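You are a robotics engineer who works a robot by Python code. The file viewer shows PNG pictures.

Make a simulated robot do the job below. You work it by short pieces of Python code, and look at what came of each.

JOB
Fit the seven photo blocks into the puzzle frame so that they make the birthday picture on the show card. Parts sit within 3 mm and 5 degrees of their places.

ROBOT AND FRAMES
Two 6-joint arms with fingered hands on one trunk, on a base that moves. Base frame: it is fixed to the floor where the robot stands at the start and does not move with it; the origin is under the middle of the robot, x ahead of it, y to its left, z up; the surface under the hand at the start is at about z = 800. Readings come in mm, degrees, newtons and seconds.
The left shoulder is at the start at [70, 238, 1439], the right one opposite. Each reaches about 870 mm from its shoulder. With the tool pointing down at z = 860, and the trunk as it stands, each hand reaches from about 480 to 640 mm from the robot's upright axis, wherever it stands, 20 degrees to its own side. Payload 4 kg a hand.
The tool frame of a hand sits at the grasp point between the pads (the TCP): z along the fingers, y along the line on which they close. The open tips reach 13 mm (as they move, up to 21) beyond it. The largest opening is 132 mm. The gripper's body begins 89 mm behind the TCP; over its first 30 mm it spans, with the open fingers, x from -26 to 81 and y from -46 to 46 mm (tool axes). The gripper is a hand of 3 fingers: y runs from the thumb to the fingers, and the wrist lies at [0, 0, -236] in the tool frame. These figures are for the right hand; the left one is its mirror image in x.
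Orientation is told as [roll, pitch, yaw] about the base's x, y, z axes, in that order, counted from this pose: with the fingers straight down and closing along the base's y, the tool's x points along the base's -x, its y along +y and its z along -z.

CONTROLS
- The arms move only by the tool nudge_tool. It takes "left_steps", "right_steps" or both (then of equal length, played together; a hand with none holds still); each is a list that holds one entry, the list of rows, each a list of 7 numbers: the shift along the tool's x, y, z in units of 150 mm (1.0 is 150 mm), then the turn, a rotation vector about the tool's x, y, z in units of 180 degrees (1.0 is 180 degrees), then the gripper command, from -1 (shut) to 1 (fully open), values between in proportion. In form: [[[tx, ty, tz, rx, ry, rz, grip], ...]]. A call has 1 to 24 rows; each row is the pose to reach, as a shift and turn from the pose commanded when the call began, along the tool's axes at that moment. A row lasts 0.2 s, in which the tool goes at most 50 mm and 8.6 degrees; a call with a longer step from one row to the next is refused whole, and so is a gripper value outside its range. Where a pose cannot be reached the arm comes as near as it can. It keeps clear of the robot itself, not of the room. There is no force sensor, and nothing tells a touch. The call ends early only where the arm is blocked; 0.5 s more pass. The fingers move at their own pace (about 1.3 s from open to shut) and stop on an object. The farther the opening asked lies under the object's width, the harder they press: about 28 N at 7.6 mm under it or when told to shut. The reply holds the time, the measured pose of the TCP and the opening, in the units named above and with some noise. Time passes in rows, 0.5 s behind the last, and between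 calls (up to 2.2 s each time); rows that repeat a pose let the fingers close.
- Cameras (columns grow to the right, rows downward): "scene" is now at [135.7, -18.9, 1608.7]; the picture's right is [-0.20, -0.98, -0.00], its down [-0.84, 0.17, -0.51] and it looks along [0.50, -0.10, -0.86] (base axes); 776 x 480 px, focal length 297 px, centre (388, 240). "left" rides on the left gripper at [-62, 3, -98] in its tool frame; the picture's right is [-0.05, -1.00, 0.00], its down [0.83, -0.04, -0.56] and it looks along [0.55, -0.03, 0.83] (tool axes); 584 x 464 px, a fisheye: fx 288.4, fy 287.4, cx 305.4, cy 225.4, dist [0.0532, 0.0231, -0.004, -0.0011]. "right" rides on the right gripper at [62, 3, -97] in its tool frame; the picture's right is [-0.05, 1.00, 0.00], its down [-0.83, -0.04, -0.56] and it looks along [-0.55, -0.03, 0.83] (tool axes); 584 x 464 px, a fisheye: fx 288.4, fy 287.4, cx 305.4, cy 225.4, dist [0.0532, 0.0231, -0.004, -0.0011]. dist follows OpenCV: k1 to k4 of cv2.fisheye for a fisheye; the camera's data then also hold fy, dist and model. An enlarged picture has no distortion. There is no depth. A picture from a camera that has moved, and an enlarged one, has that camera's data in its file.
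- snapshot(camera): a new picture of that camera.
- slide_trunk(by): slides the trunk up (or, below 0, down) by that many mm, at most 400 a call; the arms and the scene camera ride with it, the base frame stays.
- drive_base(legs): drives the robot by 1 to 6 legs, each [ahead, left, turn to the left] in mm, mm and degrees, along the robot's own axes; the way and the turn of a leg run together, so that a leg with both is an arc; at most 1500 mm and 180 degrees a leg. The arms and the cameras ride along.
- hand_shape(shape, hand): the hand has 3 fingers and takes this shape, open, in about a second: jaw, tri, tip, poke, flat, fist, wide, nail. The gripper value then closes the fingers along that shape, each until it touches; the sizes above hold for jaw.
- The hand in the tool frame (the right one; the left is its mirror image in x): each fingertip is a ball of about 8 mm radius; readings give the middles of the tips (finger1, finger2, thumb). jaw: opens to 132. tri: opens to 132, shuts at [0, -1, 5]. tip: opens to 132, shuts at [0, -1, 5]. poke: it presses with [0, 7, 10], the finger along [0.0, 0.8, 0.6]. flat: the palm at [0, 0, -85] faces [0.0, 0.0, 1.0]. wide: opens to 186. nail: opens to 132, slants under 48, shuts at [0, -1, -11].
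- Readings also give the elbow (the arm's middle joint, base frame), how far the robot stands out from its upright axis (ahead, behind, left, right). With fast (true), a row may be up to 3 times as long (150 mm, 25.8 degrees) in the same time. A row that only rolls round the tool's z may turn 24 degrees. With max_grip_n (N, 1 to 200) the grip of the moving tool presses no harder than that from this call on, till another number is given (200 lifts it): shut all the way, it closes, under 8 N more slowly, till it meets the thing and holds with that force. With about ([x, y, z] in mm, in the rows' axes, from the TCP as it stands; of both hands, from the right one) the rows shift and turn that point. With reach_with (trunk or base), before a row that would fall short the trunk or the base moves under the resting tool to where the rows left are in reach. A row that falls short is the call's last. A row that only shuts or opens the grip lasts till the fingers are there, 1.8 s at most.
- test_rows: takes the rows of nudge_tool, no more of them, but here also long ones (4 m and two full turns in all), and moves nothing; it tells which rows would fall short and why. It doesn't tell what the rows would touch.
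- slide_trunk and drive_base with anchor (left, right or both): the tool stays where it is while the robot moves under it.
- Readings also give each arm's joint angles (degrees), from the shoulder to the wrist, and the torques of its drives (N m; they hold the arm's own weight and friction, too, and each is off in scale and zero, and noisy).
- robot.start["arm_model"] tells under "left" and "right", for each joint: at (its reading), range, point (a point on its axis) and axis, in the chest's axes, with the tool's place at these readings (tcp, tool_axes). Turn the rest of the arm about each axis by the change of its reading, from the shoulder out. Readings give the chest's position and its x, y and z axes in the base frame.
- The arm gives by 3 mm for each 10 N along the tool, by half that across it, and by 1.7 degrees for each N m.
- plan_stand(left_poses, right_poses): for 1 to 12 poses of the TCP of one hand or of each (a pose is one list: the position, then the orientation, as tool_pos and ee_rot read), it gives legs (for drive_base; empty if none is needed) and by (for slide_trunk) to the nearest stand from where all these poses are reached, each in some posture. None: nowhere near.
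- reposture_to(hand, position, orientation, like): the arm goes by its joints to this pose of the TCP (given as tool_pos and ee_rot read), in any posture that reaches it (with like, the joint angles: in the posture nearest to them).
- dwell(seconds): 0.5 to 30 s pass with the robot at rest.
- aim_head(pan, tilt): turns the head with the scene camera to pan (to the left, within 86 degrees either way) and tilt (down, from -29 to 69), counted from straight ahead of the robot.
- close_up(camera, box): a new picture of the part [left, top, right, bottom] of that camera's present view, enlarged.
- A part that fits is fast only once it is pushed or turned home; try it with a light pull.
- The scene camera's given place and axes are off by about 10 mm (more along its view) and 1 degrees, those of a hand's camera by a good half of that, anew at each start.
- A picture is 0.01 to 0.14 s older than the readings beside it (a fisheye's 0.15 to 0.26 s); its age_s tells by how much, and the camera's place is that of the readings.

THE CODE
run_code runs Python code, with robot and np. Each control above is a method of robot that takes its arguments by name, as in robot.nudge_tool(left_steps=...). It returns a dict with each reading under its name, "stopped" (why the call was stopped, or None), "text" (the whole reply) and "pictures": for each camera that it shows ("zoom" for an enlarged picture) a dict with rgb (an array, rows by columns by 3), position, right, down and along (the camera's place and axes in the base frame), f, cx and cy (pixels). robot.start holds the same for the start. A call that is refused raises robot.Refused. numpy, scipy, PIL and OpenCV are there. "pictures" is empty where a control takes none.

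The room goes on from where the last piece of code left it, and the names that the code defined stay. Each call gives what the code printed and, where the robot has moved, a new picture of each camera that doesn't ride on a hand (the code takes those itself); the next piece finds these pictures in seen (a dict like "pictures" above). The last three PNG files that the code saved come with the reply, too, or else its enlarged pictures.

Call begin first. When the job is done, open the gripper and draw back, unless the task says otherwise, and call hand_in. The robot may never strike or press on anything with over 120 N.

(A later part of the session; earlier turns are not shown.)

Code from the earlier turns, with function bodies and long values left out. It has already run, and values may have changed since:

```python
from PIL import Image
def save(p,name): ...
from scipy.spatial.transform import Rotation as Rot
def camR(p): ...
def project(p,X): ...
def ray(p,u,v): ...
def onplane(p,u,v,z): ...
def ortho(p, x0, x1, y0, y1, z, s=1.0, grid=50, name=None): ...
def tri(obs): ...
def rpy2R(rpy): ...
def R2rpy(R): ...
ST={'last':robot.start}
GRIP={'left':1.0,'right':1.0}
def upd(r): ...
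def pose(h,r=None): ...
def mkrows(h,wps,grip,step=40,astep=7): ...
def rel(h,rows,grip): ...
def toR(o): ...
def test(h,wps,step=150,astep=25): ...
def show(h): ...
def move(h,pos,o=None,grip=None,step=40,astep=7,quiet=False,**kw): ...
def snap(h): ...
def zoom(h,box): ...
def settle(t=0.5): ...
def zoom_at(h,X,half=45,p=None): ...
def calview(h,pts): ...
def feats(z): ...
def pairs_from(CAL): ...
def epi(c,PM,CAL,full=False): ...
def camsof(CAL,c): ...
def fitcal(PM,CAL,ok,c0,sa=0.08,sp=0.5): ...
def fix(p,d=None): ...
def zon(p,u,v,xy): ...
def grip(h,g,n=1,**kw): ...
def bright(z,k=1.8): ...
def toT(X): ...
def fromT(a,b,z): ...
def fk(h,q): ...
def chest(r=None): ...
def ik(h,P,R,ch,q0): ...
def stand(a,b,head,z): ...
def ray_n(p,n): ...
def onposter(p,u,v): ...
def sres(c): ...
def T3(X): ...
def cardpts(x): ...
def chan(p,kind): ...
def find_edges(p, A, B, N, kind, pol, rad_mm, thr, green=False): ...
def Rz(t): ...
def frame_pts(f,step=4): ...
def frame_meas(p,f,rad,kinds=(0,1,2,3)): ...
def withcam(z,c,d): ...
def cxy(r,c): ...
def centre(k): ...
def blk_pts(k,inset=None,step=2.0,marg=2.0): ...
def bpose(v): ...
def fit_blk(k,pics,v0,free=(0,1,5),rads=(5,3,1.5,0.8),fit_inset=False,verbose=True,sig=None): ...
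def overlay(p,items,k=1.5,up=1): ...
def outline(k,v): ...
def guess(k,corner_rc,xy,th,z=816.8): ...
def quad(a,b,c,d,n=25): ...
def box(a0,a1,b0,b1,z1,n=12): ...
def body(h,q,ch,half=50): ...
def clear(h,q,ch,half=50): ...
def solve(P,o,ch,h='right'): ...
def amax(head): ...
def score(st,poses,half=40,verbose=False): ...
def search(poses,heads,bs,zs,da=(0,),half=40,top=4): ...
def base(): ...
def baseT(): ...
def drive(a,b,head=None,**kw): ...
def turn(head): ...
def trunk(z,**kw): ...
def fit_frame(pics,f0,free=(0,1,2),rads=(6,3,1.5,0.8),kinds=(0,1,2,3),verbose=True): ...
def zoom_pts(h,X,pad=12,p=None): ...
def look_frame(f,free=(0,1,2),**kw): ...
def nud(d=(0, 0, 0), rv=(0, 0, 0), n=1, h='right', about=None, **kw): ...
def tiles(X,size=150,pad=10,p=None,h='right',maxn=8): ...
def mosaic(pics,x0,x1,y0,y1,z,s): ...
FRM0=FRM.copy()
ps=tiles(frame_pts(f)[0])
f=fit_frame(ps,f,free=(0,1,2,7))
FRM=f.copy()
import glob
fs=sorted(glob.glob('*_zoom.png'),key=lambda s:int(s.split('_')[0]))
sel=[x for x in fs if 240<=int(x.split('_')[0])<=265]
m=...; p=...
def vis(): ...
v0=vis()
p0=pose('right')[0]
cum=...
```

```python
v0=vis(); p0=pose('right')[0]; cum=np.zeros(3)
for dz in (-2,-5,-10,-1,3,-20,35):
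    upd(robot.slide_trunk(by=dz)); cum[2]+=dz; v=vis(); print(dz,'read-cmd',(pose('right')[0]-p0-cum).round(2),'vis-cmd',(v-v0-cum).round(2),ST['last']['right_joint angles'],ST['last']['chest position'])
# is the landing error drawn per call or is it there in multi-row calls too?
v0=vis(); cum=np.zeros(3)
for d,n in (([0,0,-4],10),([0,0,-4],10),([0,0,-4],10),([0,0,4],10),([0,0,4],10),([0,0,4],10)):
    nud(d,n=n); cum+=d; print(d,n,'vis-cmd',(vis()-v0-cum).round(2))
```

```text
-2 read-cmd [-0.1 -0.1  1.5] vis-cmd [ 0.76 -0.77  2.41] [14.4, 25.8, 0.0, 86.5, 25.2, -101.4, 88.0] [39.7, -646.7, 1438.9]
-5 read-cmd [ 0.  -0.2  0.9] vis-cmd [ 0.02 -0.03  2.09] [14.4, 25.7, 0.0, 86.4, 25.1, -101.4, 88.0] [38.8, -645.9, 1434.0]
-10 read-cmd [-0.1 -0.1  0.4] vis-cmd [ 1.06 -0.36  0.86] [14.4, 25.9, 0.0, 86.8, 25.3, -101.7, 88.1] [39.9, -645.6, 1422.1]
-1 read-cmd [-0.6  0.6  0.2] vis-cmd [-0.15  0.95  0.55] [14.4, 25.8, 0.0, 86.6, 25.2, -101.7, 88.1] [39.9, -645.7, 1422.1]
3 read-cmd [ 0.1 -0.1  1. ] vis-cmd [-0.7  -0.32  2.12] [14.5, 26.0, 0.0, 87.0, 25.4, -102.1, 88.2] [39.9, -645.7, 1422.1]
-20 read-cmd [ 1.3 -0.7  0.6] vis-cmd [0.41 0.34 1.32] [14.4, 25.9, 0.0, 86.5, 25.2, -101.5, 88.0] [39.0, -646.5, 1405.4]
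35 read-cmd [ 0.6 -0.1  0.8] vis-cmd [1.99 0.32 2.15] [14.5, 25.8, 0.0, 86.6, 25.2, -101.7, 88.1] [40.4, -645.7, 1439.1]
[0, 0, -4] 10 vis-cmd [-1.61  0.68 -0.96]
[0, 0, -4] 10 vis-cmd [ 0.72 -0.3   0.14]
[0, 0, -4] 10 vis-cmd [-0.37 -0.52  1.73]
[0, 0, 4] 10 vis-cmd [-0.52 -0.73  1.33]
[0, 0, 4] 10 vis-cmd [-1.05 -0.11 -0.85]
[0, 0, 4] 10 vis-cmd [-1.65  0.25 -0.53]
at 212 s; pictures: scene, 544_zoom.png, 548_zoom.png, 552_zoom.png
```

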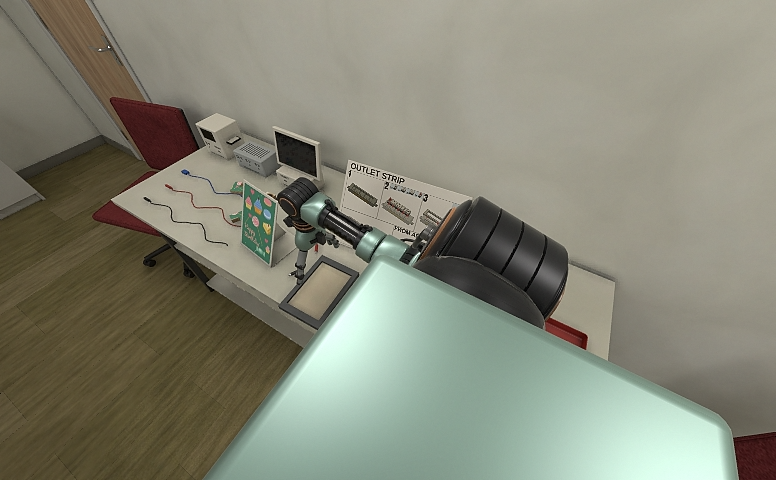

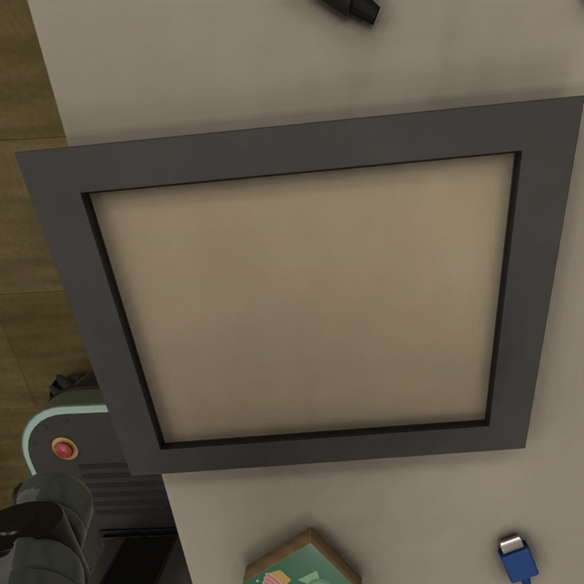

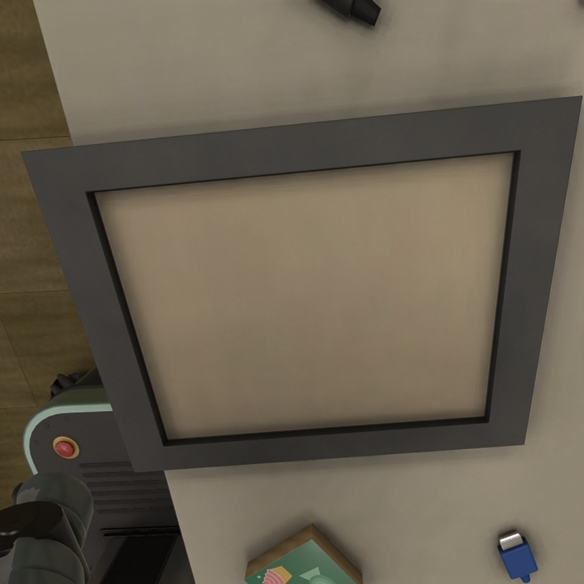

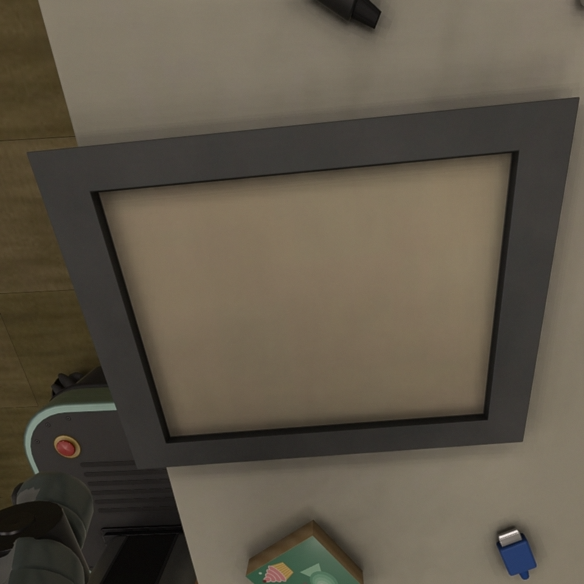

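```python
CMD={}
def cmd_reset(h='right'): P,R=pose(h); CMD[h]=[P,R,1.0,0.04]
def cmd_update(h,P,R,dist,ang):
    _,_,vp,vr=CMD[h]; vp+=(0.003*dist)**2+0.01+(0.01*ang)**2; vr+=(0.002*ang)**2+1e-4
    Pm,Rm=pose(h); k=vp/(vp+1.0); kr=vr/(vr+0.04)
    CMD[h]=[P+k*(Pm-P),Rot.from_rotvec(kr*Rot.from_matrix(Rm@R.T).as_rotvec()).as_matrix()@R,vp*(1-k),vr*(1-kr)]
def path(wps,grip=None,step=40,astep=7,h='right',quiet=False,tol=8,**kw):
    if grip is not None: GRIP[h]=grip
    pc,Rc=CMD[h][:2]; rows=[]
    for p,o in wps:
        p=pc if p is None else np.array(p,float); R=Rc if o is None else toR(o); rv=Rot.from_matrix(Rc.T@R).as_rotvec()
        n=max(1,int(np.ceil(max(np.linalg.norm(p-pc)/step,np.degrees(np.linalg.norm(rv))/astep)-1e-6)))
        rows+=[(pc+(p-pc)*i/n,Rc@Rot.from_rotvec(rv*i/n).as_matrix()) for i in range(1,n+1)]; pc,Rc=p,R
    while rows:
        n=len(rows) if len(rows)<=24 else 18
        ch,rows=rows[:n],rows[n:]; p0,Ra=CMD[h][:2]
        rr=[[*map(float,Ra.T@(p-p0)/150),*map(float,Rot.from_matrix(Ra.T@R).as_rotvec()/np.pi),float(GRIP[h])] for p,R in ch]
        if np.linalg.norm(ch[-1][0]-p0)>15 or len(ch)>6:
            t=robot.test_rows(**{h+'_steps':[rr]})['text']
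            if not t.startswith('every row is in reach'): print(t); raise RuntimeError('not in reach')
        r=upd(robot.nudge_tool(**{h+'_steps':[rr]},**kw)); e=np.linalg.norm(pose(h)[0]-ch[-1][0])
        if r.get('stopped') or e>tol:
            print('SHORT by',round(e,1)); print(r['text']); cmd_reset(h); raise RuntimeError('move fell short')
        cmd_update(h,*ch[-1],np.linalg.norm(ch[-1][0]-p0),np.degrees(Rot.from_matrix(Ra.T@ch[-1][1]).magnitude()))
    if not quiet: show(h)
def go(p=None,o=None,**kw): path([(p,o)],**kw)
def by(d,**kw): path([(CMD['right'][0]+np.array(d,float),None)],**kw)
def gcmd(w): return float(np.clip(w/66-1,-1,1))
def FP(X,Y,z,f=None):
    f=FRM if f is None else f; return np.r_[(Rz(f[2])@[X,Y,0])[:2]+f[:2],z]
def FD(X,Y,z=0): return Rz(FRM[2])@np.array([X,Y,z],float)
cmd_reset()
grip('right',gcmd(30))
Xn=-(FRM[3]/2+FRM[5])
go(FP(Xn-15-16-12,0,900),[0,0,FRM[2]-90])
go(FP(Xn-15-16-12,0,816),step=20); settle()
p=fix(snap('right')); save(p,'a.png')
def frame_now(rads=(4,2,1),free=(0,1,2),size=260,verbose=True,kinds=(0,1,3)):
    settle(); ps=tiles(frame_pts(FRM)[0],size=size); return fit_frame(ps,FRM,free=free,rads=rads,kinds=kinds,verbose=verbose),ps
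f,ps=frame_now(); Image.fromarray(overlay(p,[(frame_pts(f)[0],(255,0,255))],up=2)).save('a.png')
print(ST['last']['right_fingertips'])
```

```text
right t 215.3 [344.5, -200.2, 901.0] [0.0, 0.2, -96.9] w 29.2 q [12.7, -0.3, 0.0, 83.8, -0.2, -96.1, 88.1]
right t 217.3 [342.3, -201.0, 815.8] [-0.1, 0.3, -96.9] w 29.1 q [14.5, -0.5, 0.0, 65.8, -0.3, -79.9, 88.2]
frame [ 498.74 -219.62   -7.79  818.62] n 101 med 0.3 inl 0.5
[[12.0, 21.9, 5.5], [-12.0, 22.0, 4.9], [-0.2, -24.0, 3.8]]
at 218 s; pictures: scene, a.png
```

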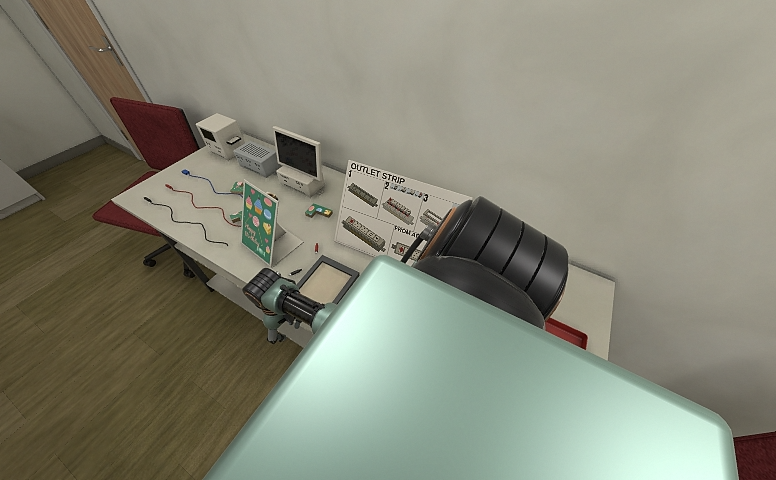

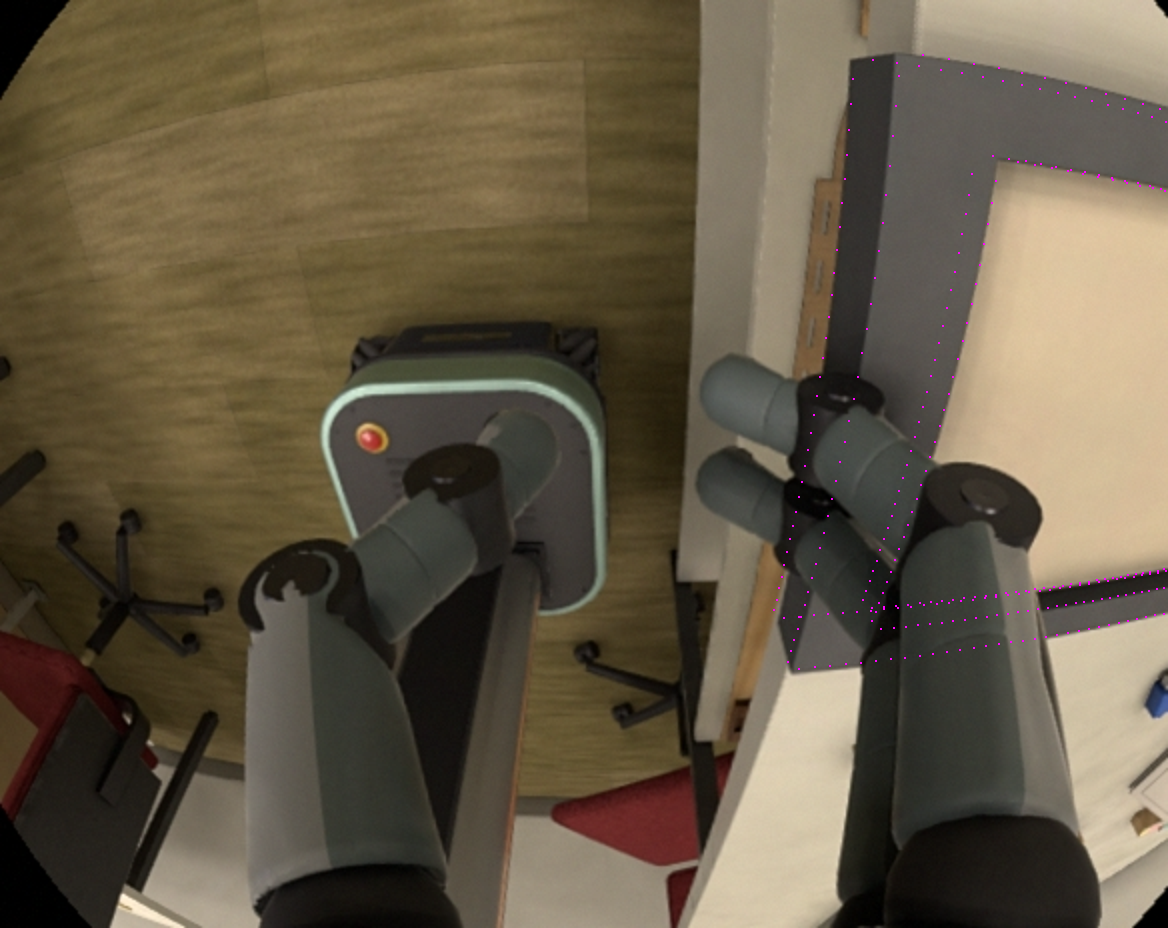

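```python
def inframe(P,f=None):
    f=FRM if f is None else f; return np.r_[(Rz(-f[2])@np.r_[np.array(P)[:2]-f[:2],0])[:2],P[2]]
FRM1=FRM.copy(); f=FRM.copy()
print('torque',ST['last']['right_joint torques'])
for st in (7,2,2,2,2,2):
    by(FD(st,0),quiet=True); settle()
    z=fix(zoom('right',[400,10,584,230])); f=fit_frame([z],f,rads=(4,2,1),kinds=(0,),free=(0,1),verbose=False)
    c_=inframe(CMD['right'][0],FRM1); m_=inframe(pose('right')[0],FRM1); fm=inframe([*f[:2],0],FRM1)
    gap=Xn+fm[0]-(c_[0]+31); print('cmd',c_.round(1),'read',m_.round(1),'frame',fm.round(1),'gap',round(gap,1),ST['last']['right_grip_width'],ST['last']['right_joint torques'])
    if gap<-3: break
Image.fromarray(overlay(fix(snap('right')),[(frame_pts(f)[0],(255,0,255))],up=2)).save('a.png')
```

```text
torque [9.02, 1.44, 0.42, 5.44, -0.51, -0.22, -0.12]
cmd [-149.5   -0.1  816.3] read [-151.3   -0.4  817.2] frame [0.6 0.8 0. ] gap 6.9 29.0 [8.65, 4.63, -0.24, 3.99, -1.68, 0.03, -0.16]
cmd [-148.5   -0.5  816.7] read [-152.1   -1.7  817.8] frame [0.6 0.5 0. ] gap 5.9 29.7 [7.75, 7.56, 0.63, 5.15, -2.4, 0.2, -0.15]
cmd [-147.5   -0.7  816.9] read [-149.9    0.7  818.7] frame [1.7 1.4 0. ] gap 6.0 29.7 [8.42, 9.25, 0.4, 4.13, -2.74, 0.32, -0.17]
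cmd [-146.2   -0.5  817.2] read [-149.9    0.8  818.7] frame [1.4 1.2 0. ] gap 4.4 29.3 [8.34, 10.43, 0.72, 4.18, -3.32, 0.53, -0.22]
cmd [-144.7   -0.3  817.3] read [-147.3    0.6  817.9] frame [4.8 1.1 0. ] gap 6.3 29.6 [7.58, 10.87, 0.25, 3.91, -3.12, 0.18, -0.22]
cmd [-143.2   -0.2  817.6] read [-146.2    0.4  819.1] frame [6.9 0.4 0. ] gap 6.9 30.3 [7.22, 10.53, 0.6, 3.27, -3.33, 0.25, -0.16]
at 225 s; pictures: scene, a.png
```

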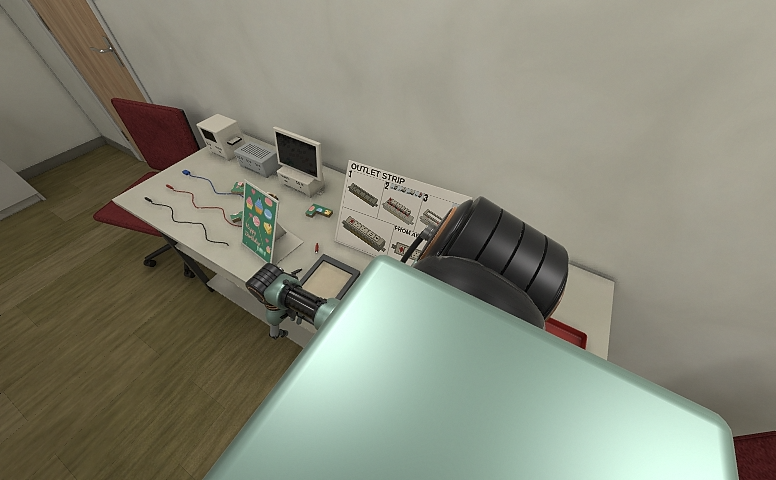

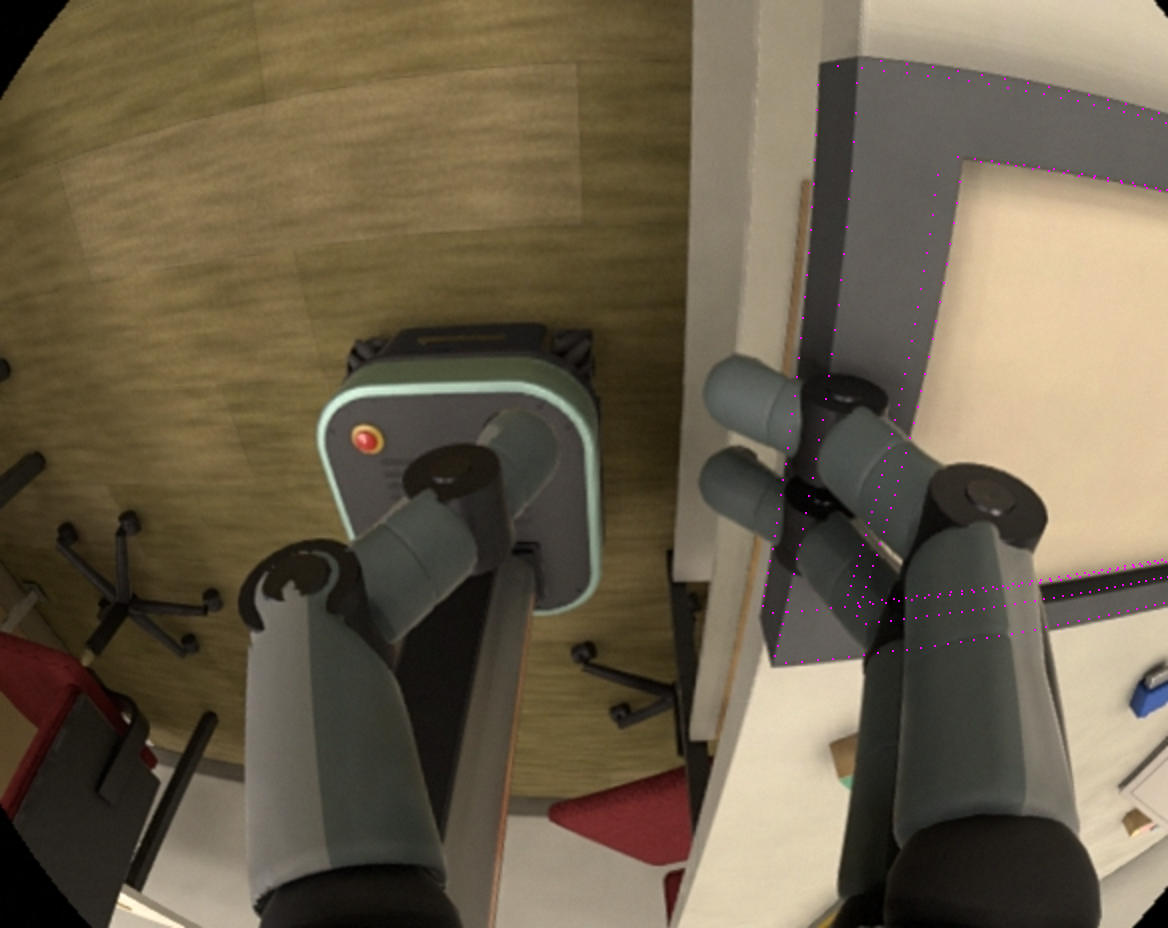

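```python
for st in (4,4,4,4):
    by(FD(st,0),quiet=True,step=2); print(inframe(pose('right')[0],FRM1).round(1),ST['last']['right_joint torques'])
by(FD(-18,0,3),step=6); cmd_reset()
by([0,0,100]); 
go(FP(20,10,960),[0,0,FRM[2]-90]); settle()
f=FRM.copy(); f[:2]+=FD(22,0)[:2]
ps=tiles(frame_pts(f)[0],size=200); f=fit_frame(ps,f,free=(0,1,2,7),rads=(8,4,2,1),kinds=(0,1,3)); FRM[:3]=f[:3]
print('from first place',np.hypot(*(FRM-FRM0)[:2]).round(1),'from second',np.hypot(*(FRM-FRM1)[:2]).round(1),T3(FP(Xn,76,819)),T3(FP(Xn,-76,819)))
p=fix(snap('right')); Image.fromarray(overlay(p,[(frame_pts(f)[0],(255,0,255))],up=2)).save('a.png')
```

```text
[-140.9    0.9  820.8] [7.19, 9.79, 0.17, 2.81, -2.61, 0.2, -0.17]
[-137.8    1.8  819.7] [7.24, 11.35, 0.28, 3.25, -3.03, 0.31, -0.18]
[-135.6    0.5  821.5] [5.62, 12.14, 0.13, 2.93, -3.38, 0.05, -0.15]
[-128.6    1.8  820.1] [6.14, 9.03, 0.36, 3.24, -2.77, 0.14, -0.09]
SHORT by 8.3
t: 230.0
left_tool_pos: [-414.0, -156.4, 1098.6]
left_ee_rot: [-0.1, -0.4, -8.5]
left_grip_width: 131.9
left_shape: jaw
left_fingertips: [[-11.4, 73.8, 4.9], [11.0, 74.2, 4.8], [0.2, -75.2, 3.8]]
left_joint angles: [-0.4, 70.7, 0.0, 98.8, 71.1, -92.4, 8.5]
left_joint torques: [7.59, 12.9, 0.31, 2.18, -0.01, -0.09, -0.03]
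left_elbow: [-476.5, -469.7, 1335.5]
right_tool_pos: [359.0, -203.1, 816.2]
right_ee_rot: [-0.2, 0.3, -96.8]
right_grip_width: 30.1
right_shape: jaw
right_fingertips: [[12.4, 23.6, 5.8], [-12.2, 24.5, 5.8], [-0.2, -24.0, 3.8]]
right_joint angles: [14.8, 1.5, 0.0, 65.7, 1.6, -80.1, 87.4]
right_joint torques: [9.97, 0.28, 0.45, 5.96, 0.11, -0.02, -0.09]
right_elbow: [309.5, -505.6, 1137.0]
right joints allow a turn about the tool's z of: [80.0, -260.0]
trunk travel left (down, up): [-885.0, 55.0]
robot x, y, heading: [40.0, -649.4, 81.3]
stands out: [577.0, 262.0, 611.0, 311.0]
chest position: [38.2, -647.4, 1439.4]
chest axes: [[0.1524, 0.9883, -0.0019], [-0.9883, 0.1524, -0.0012], [-0.0009, 0.0021, 1.0]]
head pan, tilt: [-59.9, 50.0]
Traceback (most recent call last):
  File "code41", line 4, in <module>
    by(FD(-18,0,3),step=6); cmd_reset()
    ~~^^^^^^^^^^^^^^^^^^^^
  File "code39", line 28, in by
    def by(d,**kw): path([(CMD['right'][0]+np.array(d,float),None)],**kw)
                    ~~~~^^^^^^^^^^^^^^^^^^^^^^^^^^^^^^^^^^^^^^^^^^^^^^^^^
  File "code39", line 24, in path
    print('SHORT by',round(e,1)); print(r['text']); cmd_reset(h); raise RuntimeError('move fell short')
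                                                                  ^^^^^^^^^^^^^^^^^^^^^^^^^^^^^^^^^^^^^
RuntimeError: move fell short
at 230 s; pictures: scene
```

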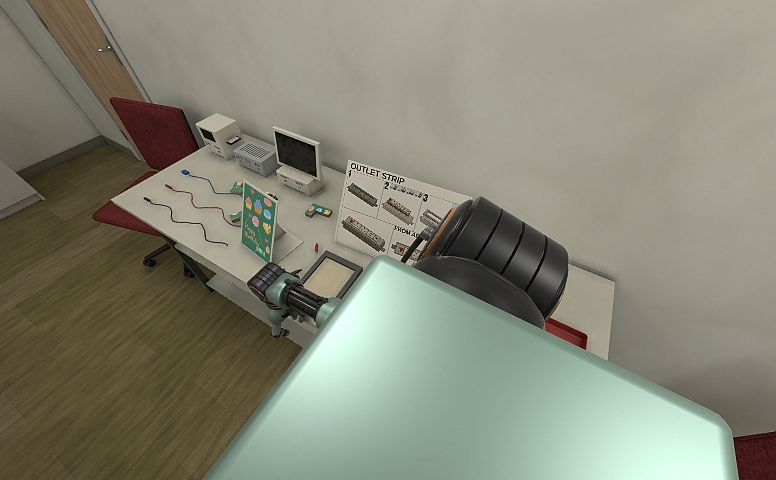

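```python
CONTACT=[False]
_cu=cmd_update
def cmd_update(h,P,R,dist,ang):
    if CONTACT[0]: CMD[h][0]=P; CMD[h][1]=R
    else: _cu(h,P,R,dist,ang)
by(FD(-8,0,3)); by([0,0,100])
grip('right',1)
go(FP(20,10,960),[0,0,FRM[2]-90]); settle()
f=FRM.copy(); f[:2]+=FD(22,0)[:2]
ps=tiles(frame_pts(f)[0],size=200); f=fit_frame(ps,f,free=(0,1,2,7),rads=(8,4,2,1),kinds=(0,1,3)); FRM[:3]=f[:3]
print('from first place',np.hypot(*(FRM-FRM0)[:2]).round(1),'from second',np.hypot(*(FRM-FRM1)[:2]).round(1),T3(FP(Xn,76,819)),T3(FP(Xn,-76,819)))
p=fix(snap('right')); Image.fromarray(overlay(p,[(frame_pts(f)[0],(255,0,255))],up=2)).save('a.png')
```

```text
right t 230.7 [351.9, -201.9, 822.3] [-0.2, 0.3, -96.8] w 29.6 q [14.5, 0.6, 0.0, 66.7, 0.8, -80.9, 87.8]
right t 231.7 [352.6, -201.5, 922.6] [-0.1, 0.3, -96.9] w 29.6 q [13.0, 0.8, 0.0, 87.1, 1.0, -99.6, 88.1]
right t 235.0 [520.8, -210.6, 961.6] [0.0, -0.2, -96.8] w 131.9 q [18.7, 24.9, 0.0, 80.1, 23.8, -99.7, 83.8]
frame [ 521.07 -222.48   -7.09  819.53] n 285 med 0.041 inl 1.0
from first place 31.6 from second 23.2 [  19.  -131.9  819. ] [  23.  -283.8  819. ]
at 236 s; pictures: scene, a.png
```

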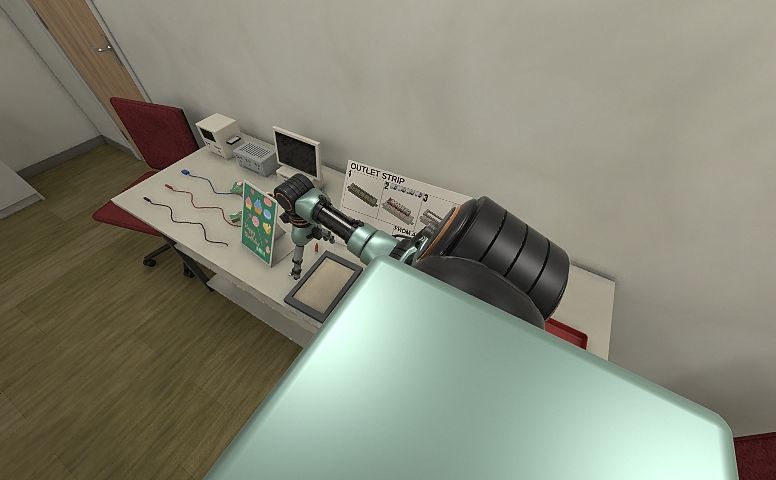

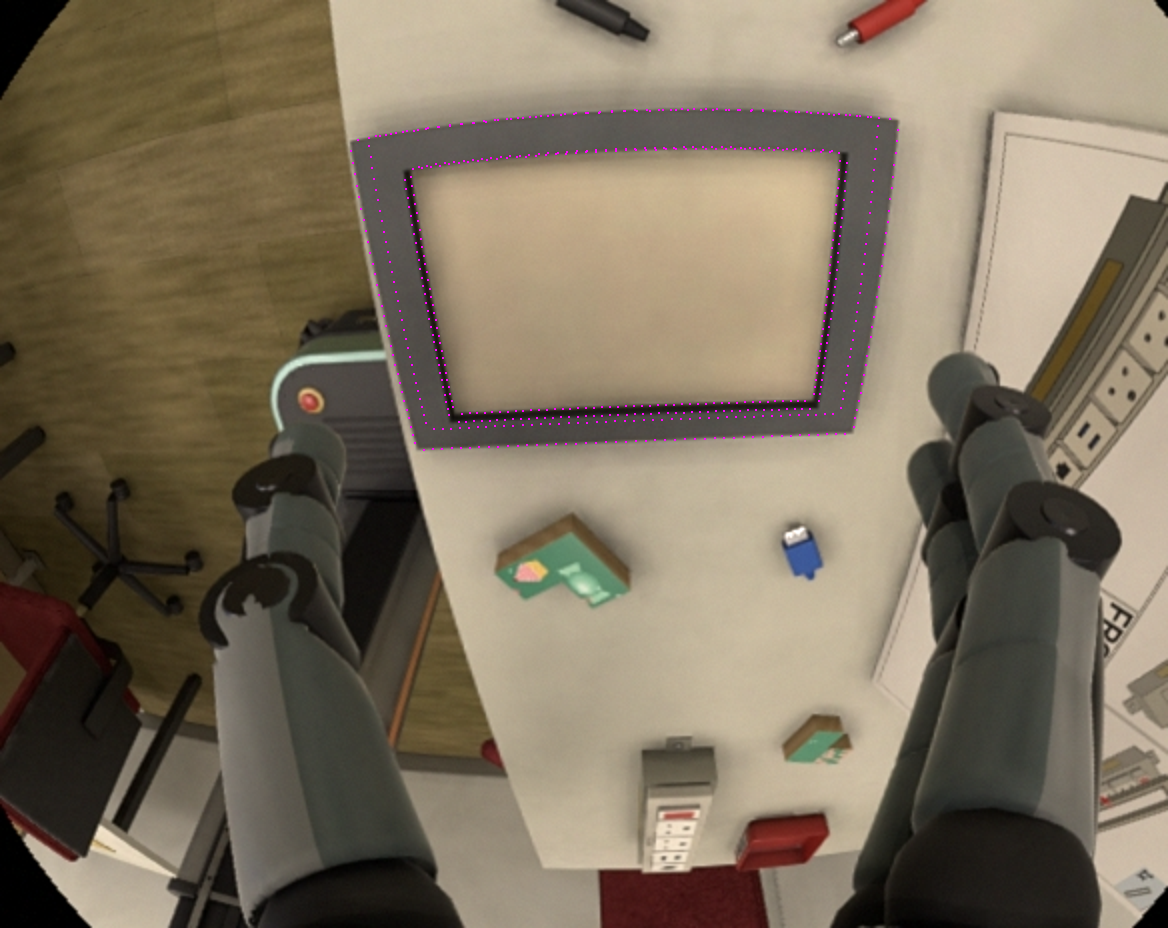

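```python
grip('right',gcmd(60))
go(FP(10,0,850),[0,0,FRM[2]-90]); go(FP(10,0,828),step=15)
def vis(rads=(3,1.5,0.8)):
    settle(); zs=[fix(zoom('right',b)) for b in ([60,0,300,240],[300,0,540,240],[200,230,400,430])]
    f=fit_frame(zs,FRM,free=(0,1,2,7),rads=rads,kinds=(0,1,3),verbose=False)
    return inframe(zs[0]['tcp'][0],f)-[0,0,f[8]],zs,f
v,zs,f=vis(); Image.fromarray(np.hstack([overlay(z,[(frame_pts(f)[0],(255,0,255))]) for z in zs])).save('a.png')
CONTACT[0]=True
tq0=np.array(ST['last']['right_joint torques']); print(v.round(2),tq0)
for i in range(7):
    by([0,0,-1.2],quiet=True); v,zs,f=vis(); tq=np.array(ST['last']['right_joint torques'])
    print('cmd',round(CMD['right'][0][2]-FRM[8],1),'read',round(pose('right')[0][2]-FRM[8],1),'vis',v.round(2),(tq-tq0).round(1))
    if (tq-tq0)[0]<-3.5: break
print(ST['last']['right_fingertips'])
by([0,0,40]); CONTACT[0]=False
```

```text
right t 239.4 [530.1, -223.3, 851.8] [0.2, 0.2, -96.7] w 60.0 q [18.6, 21.4, 0.0, 60.7, 20.5, -80.9, 77.6]
right t 240.3 [530.4, -223.2, 827.5] [0.2, 0.2, -96.7] w 60.0 q [20.4, 20.1, 0.0, 53.8, 19.4, -76.0, 76.0]
[ 8.73 -0.82 16.58] [10.39  5.75  0.35  5.9  -0.02 -0.13 -0.18]
cmd 16.1 read 17.5 vis [ 8.69 -0.4  17.04] [ 0.6 -0.5  0.2 -0.4  0.1  0.1  0.1]
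cmd 14.9 read 17.4 vis [ 8.65 -0.31 17.01] [ 0.  -0.7  0.4 -0.5  0.1  0.2  0.1]
cmd 13.7 read 17.6 vis [ 7.98  0.64 17.63] [-1.  -1.  -0.5 -2.2  0.   0.2  0. ]
cmd 12.5 read 17.3 vis [ 7.61  0.74 15.7 ] [-2.1 -1.1 -0.1 -2.  -0.   0.3  0. ]
cmd 11.3 read 17.1 vis [ 7.35  0.02 16.09] [-2.7 -0.8  0.1 -2.9 -0.1  0.1  0. ]
cmd 10.1 read 17.2 vis [ 7.1   0.03 16.39] [-3.4 -1.7  0.1 -3.1 -0.   0.3  0.1]
SHORT by 8.5
t: 246.9
left_tool_pos: [-414.9, -158.7, 1097.8]
left_ee_rot: [0.0, -0.4, -8.5]
left_grip_width: 131.9
left_shape: jaw
left_fingertips: [[-11.4, 73.8, 4.9], [11.0, 74.2, 4.8], [0.2, -75.2, 3.8]]
left_joint angles: [-0.2, 70.3, 0.0, 98.7, 70.7, -92.7, 8.4]
left_joint torques: [8.08, 12.68, 0.31, 2.2, 0.02, -0.1, -0.05]
left_elbow: [-478.7, -465.9, 1332.5]
right_tool_pos: [529.7, -222.1, 827.8]
right_ee_rot: [0.5, 0.4, -96.8]
right_grip_width: 59.7
right_shape: jaw
right_fingertips: [[11.9, 38.1, 4.8], [-12.0, 37.9, 4.7], [0.5, -38.7, 3.2]]
right_joint angles: [20.8, 19.8, 0.0, 52.8, 18.7, -75.2, 76.0]
right_joint torques: [6.92, 3.71, 0.31, 2.06, 0.15, 0.44, -0.16]
right_elbow: [411.7, -503.4, 1165.8]
right joints allow a turn about the tool's z of: [90.0, -240.0]
trunk travel left (down, up): [-885.0, 55.0]
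robot x, y, heading: [39.9, -649.4, 81.3]
stands out: [583.0, 262.0, 612.0, 488.0]
chest position: [36.1, -649.1, 1439.9]
chest axes: [[0.1523, 0.9883, 0.0], [-0.9883, 0.1523, -0.0023], [-0.0023, 0.0003, 1.0]]
head pan, tilt: [-59.9, 50.0]
Traceback (most recent call last):
  File "code43", line 12, in <module>
    by([0,0,-1.2],quiet=True); v,zs,f=vis(); tq=np.array(ST['last']['right_joint torques'])
    ~~^^^^^^^^^^^^^^^^^^^^^^^
  File "code39", line 28, in by
    def by(d,**kw): path([(CMD['right'][0]+np.array(d,float),None)],**kw)
                    ~~~~^^^^^^^^^^^^^^^^^^^^^^^^^^^^^^^^^^^^^^^^^^^^^^^^^
  File "code39", line 24, in path
    print('SHORT by',round(e,1)); print(r['text']); cmd_reset(h); raise RuntimeError('move fell short')
                                                                  ^^^^^^^^^^^^^^^^^^^^^^^^^^^^^^^^^^^^^
RuntimeError: move fell short
at 247 s; pictures: scene, a.png
```

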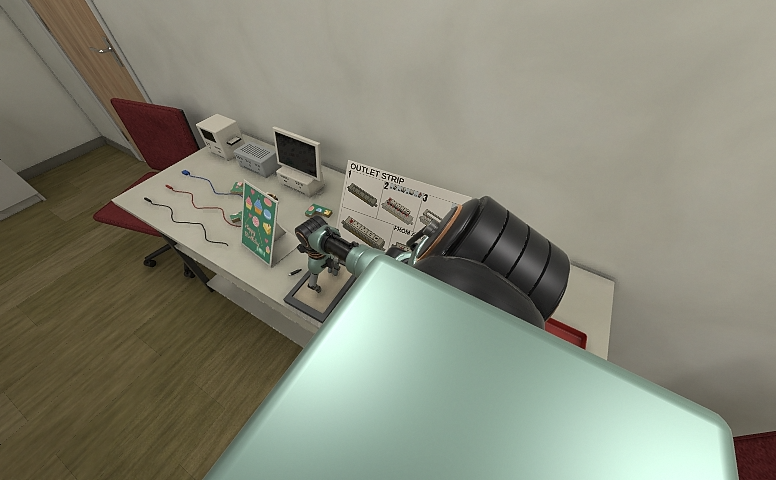

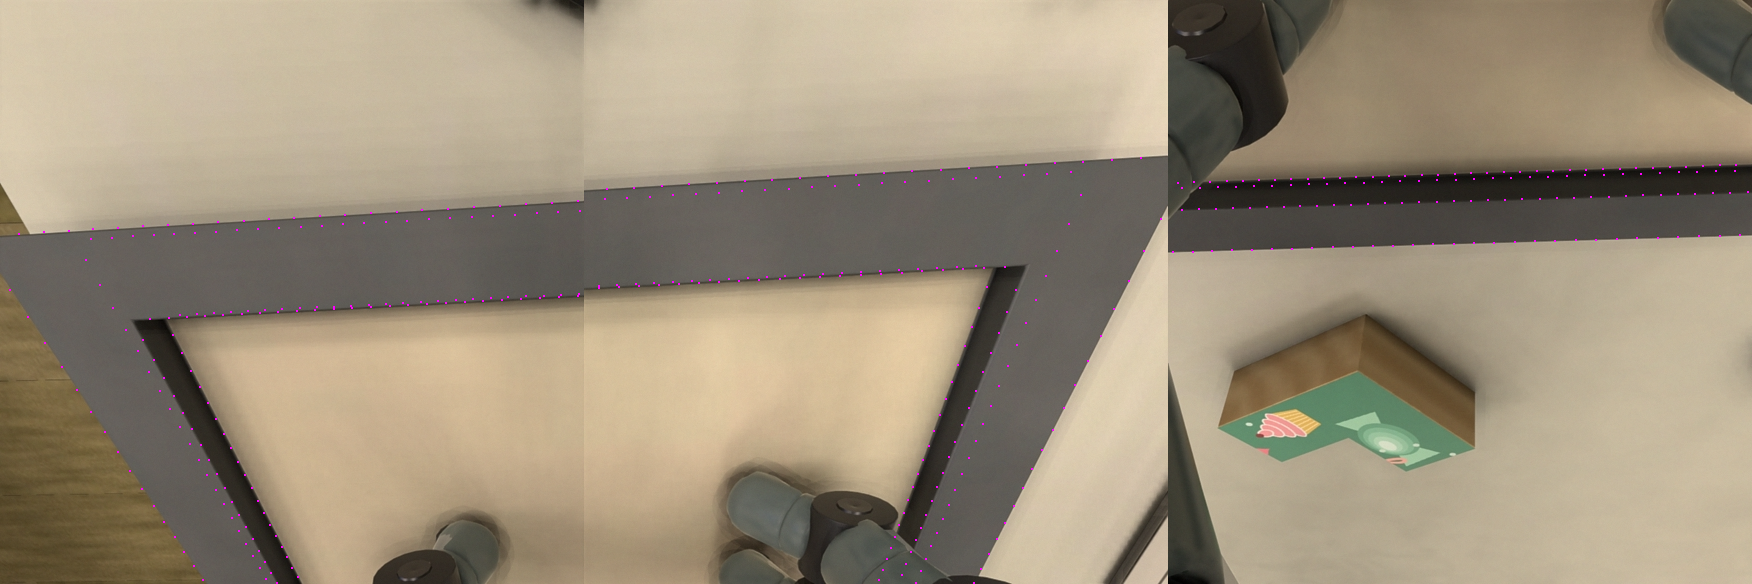

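```python
by([0,0,30],tol=20); CONTACT[0]=False; cmd_reset(); by([0,0,80])
def RP(x,y,z): b=base(); return np.r_[(Rz(b[2])@[x,y,0])[:2]+b[:2],z]
def RO(r,p,y): return Rz(base()[2])@rpy2R([r,p,y])
go(RP(520,-300,1000),RO(0,0,-90)); go(RP(540,-250,1000),RO(0,0,0))
go(RP(640,-200,1180),RO(0,-70,0))
upd(robot.aim_head(pan=-18,tilt=40)); ims=[]
for w in (30,60,90):
    grip('right',gcmd(w)); settle(); s=fix(snap('scene')); P,R=pose('right'); u,v=project(s,P)
    z=fix(zoom('scene',[u-62,v-38,u+62,v+38])); print(ST['last']['right_fingertips'],R.T@(P-s['position'])); ims.append(bright(z,1.6))
Image.fromarray(np.vstack(ims)).save('a.png')
```

```text
right t 247.6 [529.7, -223.1, 849.4] [0.1, 0.2, -96.8] w 60.9 q [18.3, 21.3, 0.0, 60.9, 20.4, -80.7, 77.8]
right t 248.6 [530.4, -223.4, 929.7] [0.1, 0.1, -96.8] w 60.2 q [16.1, 25.8, 0.0, 77.1, 24.7, -94.2, 82.5]
right t 252.3 [415.8, -180.6, 998.9] [-0.5, -0.1, -8.8] w 60.2 q [21.5, 10.3, 0.0, 88.5, 10.2, -110.2, -0.1]
right t 255.4 [368.6, -155.1, 1000.7] [0.0, 0.1, 81.3] w 60.2 q [24.3, 2.1, 0.0, 85.4, 2.1, -109.7, -90.3]
right t 258.1 [334.2, -47.3, 1179.4] [0.5, -70.5, 80.7] w 60.2 q [5.2, -9.8, 0.0, 115.1, -5.2, -49.7, -95.2]
[[12.4, 23.5, 4.8], [-11.8, 21.9, 4.6], [0.5, -23.5, 4.2]] [ 277.35305474 -165.53177103  654.86320596]
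[[12.6, 38.2, 4.5], [-12.2, 38.4, 4.7], [-0.3, -38.8, 3.5]] [ 277.25355088 -165.63031657  654.84351437]
[[12.1, 52.4, 4.8], [-12.1, 52.5, 4.8], [-0.7, -54.1, 3.5]] [ 277.25355088 -165.63031657  654.84351437]
at 265 s; pictures: scene, a.png
```

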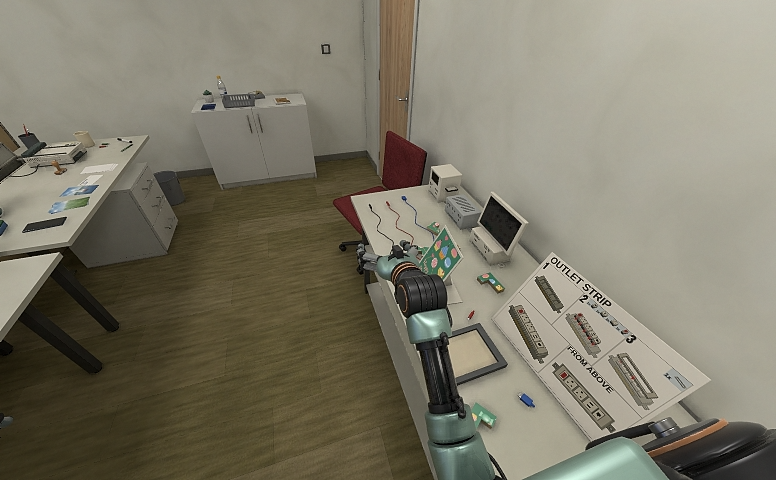

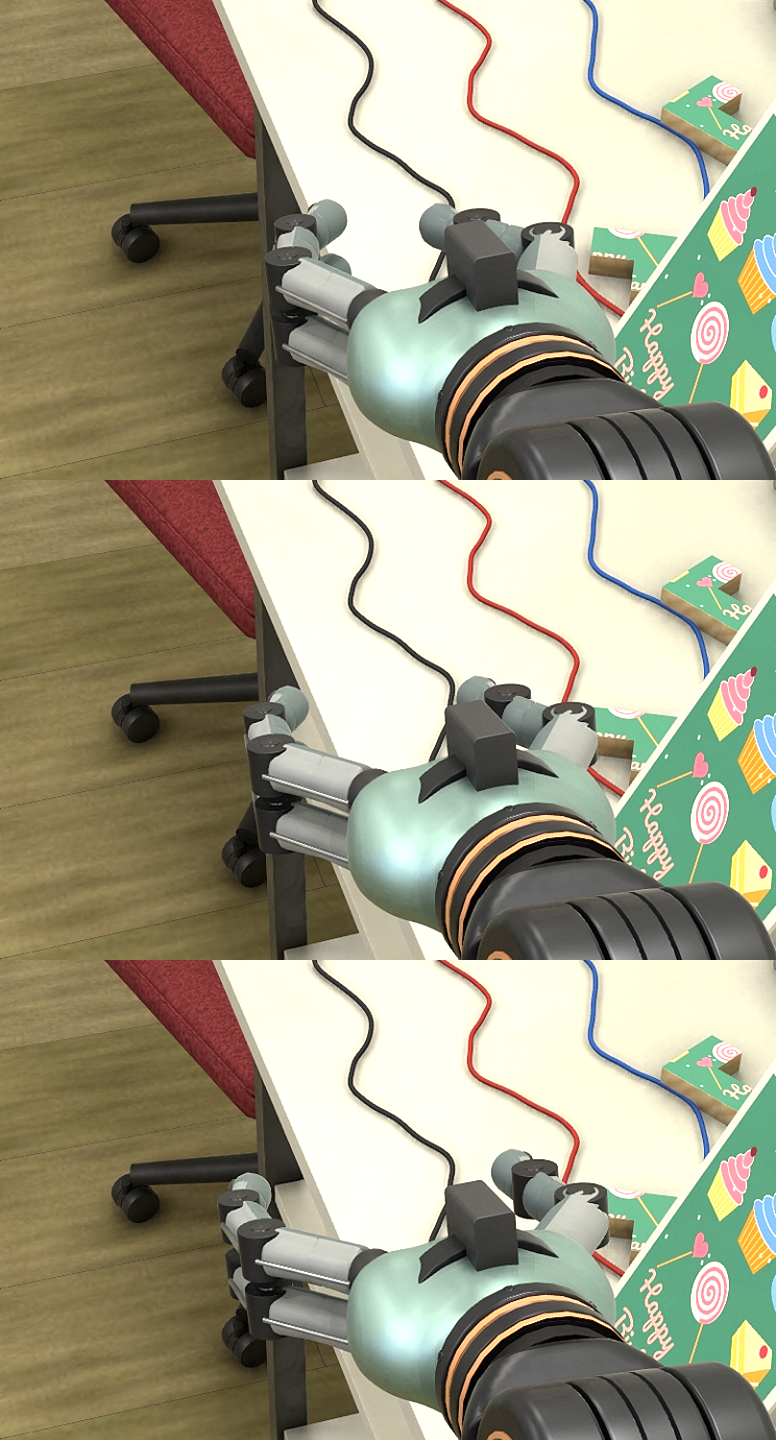

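```python
go(RP(540,-200,1000),RO(0,0,0)); go(RP(540,-150,980),RO(0,0,-90))
cmd_reset('left'); 
go(RP(500,400,1020),RO(0,0,0),h='left'); go(RP(520,250,1000),RO(0,10,70),h='left'); go(RP(520,90,980),RO(0,40,75),h='left')
ims=[]; PROF=[]
for w in (30,60,90):
    grip('right',gcmd(w)); settle(); s=snap('left'); P,R=pose('right'); u,v=project(s,P)
    z=zoom('left',[u-70,v-90,u+70,v+50]); print(ST['last']['right_fingertips'],R.T@(P-s['position'])); ims.append(bright(z,1.8)); PROF.append((z,P,R,ST['last']['right_fingertips']))
Image.fromarray(np.hstack(ims)).save('a.png')
```

```text
right hand would fall short: row 1, 2, 3, 4, 5, 6, 7, 8, 9, 10, 11 (row 1: the arm would meet the robot's body; short by 6.0 mm and 2.0 degrees; another posture of the arm reaches the last pose; with reach_with the robot looks for a place from which the rows are in reach)
right fingertips at the last pose, as now bent (base frame): [[266.0, -149.0, 995.0], [269.0, -126.0, 995.0], [373.0, -154.0, 996.0]]
Traceback (most recent call last):
  File "code45", line 2, in <module>
    go(RP(540,-200,1000),RO(0,0,0)); go(RP(540,-150,980),RO(0,0,-90))
    ~~^^^^^^^^^^^^^^^^^^^^^^^^^^^^^
  File "code39", line 27, in go
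    def go(p=None,o=None,**kw): path([(p,o)],**kw)
                                ~~~~^^^^^^^^^^^^^^
  File "code39", line 21, in path
    if not t.startswith('every row is in reach'): print(t); raise RuntimeError('not in reach')
                                                            ^^^^^^^^^^^^^^^^^^^^^^^^^^^^^^^^^^
RuntimeError: not in reach
at 265 s; pictures: scene
```

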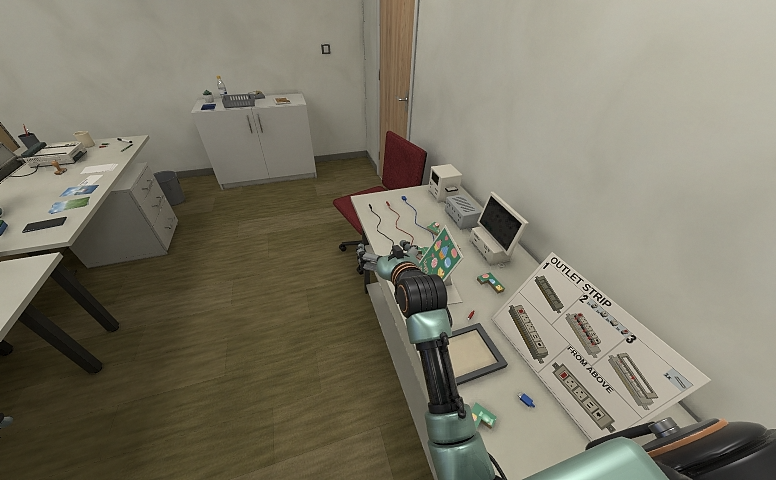

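```python
go(RP(640,-240,1160),RO(0,-65,0)); go(RP(540,-250,1000),RO(0,0,0)); go(RP(540,-240,980),RO(0,0,-90))
cmd_reset('left'); 
go(RP(500,400,1020),RO(0,0,0),h='left'); go(RP(520,280,1000),RO(0,10,70),h='left'); go(RP(530,70,975),RO(0,45,75),h='left')
ims=[]; PROF=[]
for w in (30,60,90):
    grip('right',gcmd(w)); settle(); s=snap('left'); P,R=pose('right'); u,v=project(s,P)
    z=zoom('left',[u-50,v-60,u+50,v+40]); print(ST['last']['right_fingertips'],R.T@(P-s['position'])); ims.append(bright(z,1.8)); PROF.append((z,P,R,ST['last']['right_fingertips']))
Image.fromarray(np.hstack(ims)).save('a.png')
```

```text
right t 265.4 [375.0, -51.7, 1159.6] [-0.3, -65.1, 81.5] w 86.1 q [6.8, 0.8, 0.0, 114.0, 0.5, -55.5, -89.7]
right t 267.8 [368.1, -153.2, 999.4] [0.1, 0.2, 81.4] w 86.1 q [24.5, 2.0, 0.0, 85.1, 2.1, -109.6, -90.3]
right t 270.8 [358.7, -151.5, 982.3] [-0.1, 0.0, -8.9] w 86.1 q [23.8, 0.4, 0.0, 82.6, 0.3, -106.4, 0.1]
left t 273.8 [-278.7, -93.4, 1020.3] [0.4, 0.2, 81.5] w 131.9 q [18.9, 27.3, 0.0, 90.6, 27.0, -109.4, 90.4]
left t 276.4 [-156.2, -94.3, 1000.3] [-0.3, 10.0, 151.2] w 131.9 q [23.0, 12.4, 0.0, 85.6, 22.1, -111.4, 162.5]
left t 278.4 [50.7, -116.4, 974.9] [0.1, 44.9, 156.1] w 131.9 q [29.4, -0.8, 0.0, 60.7, 43.1, -100.4, 169.4]
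[[12.4, 23.5, 5.7], [-12.4, 22.7, 5.1], [-0.5, -24.1, 4.4]] [-420.42462454  -13.32091653   19.45708763]
[[12.4, 38.5, 4.9], [-11.8, 38.3, 5.2], [-0.1, -39.2, 4.2]] [-420.33036502  -14.04067014   20.85818359]
[[12.3, 53.3, 4.6], [-12.3, 53.1, 4.6], [0.7, -54.0, 3.9]] [-420.42921426  -14.02554378   20.85832971]
at 284 s; pictures: scene, a.png
```

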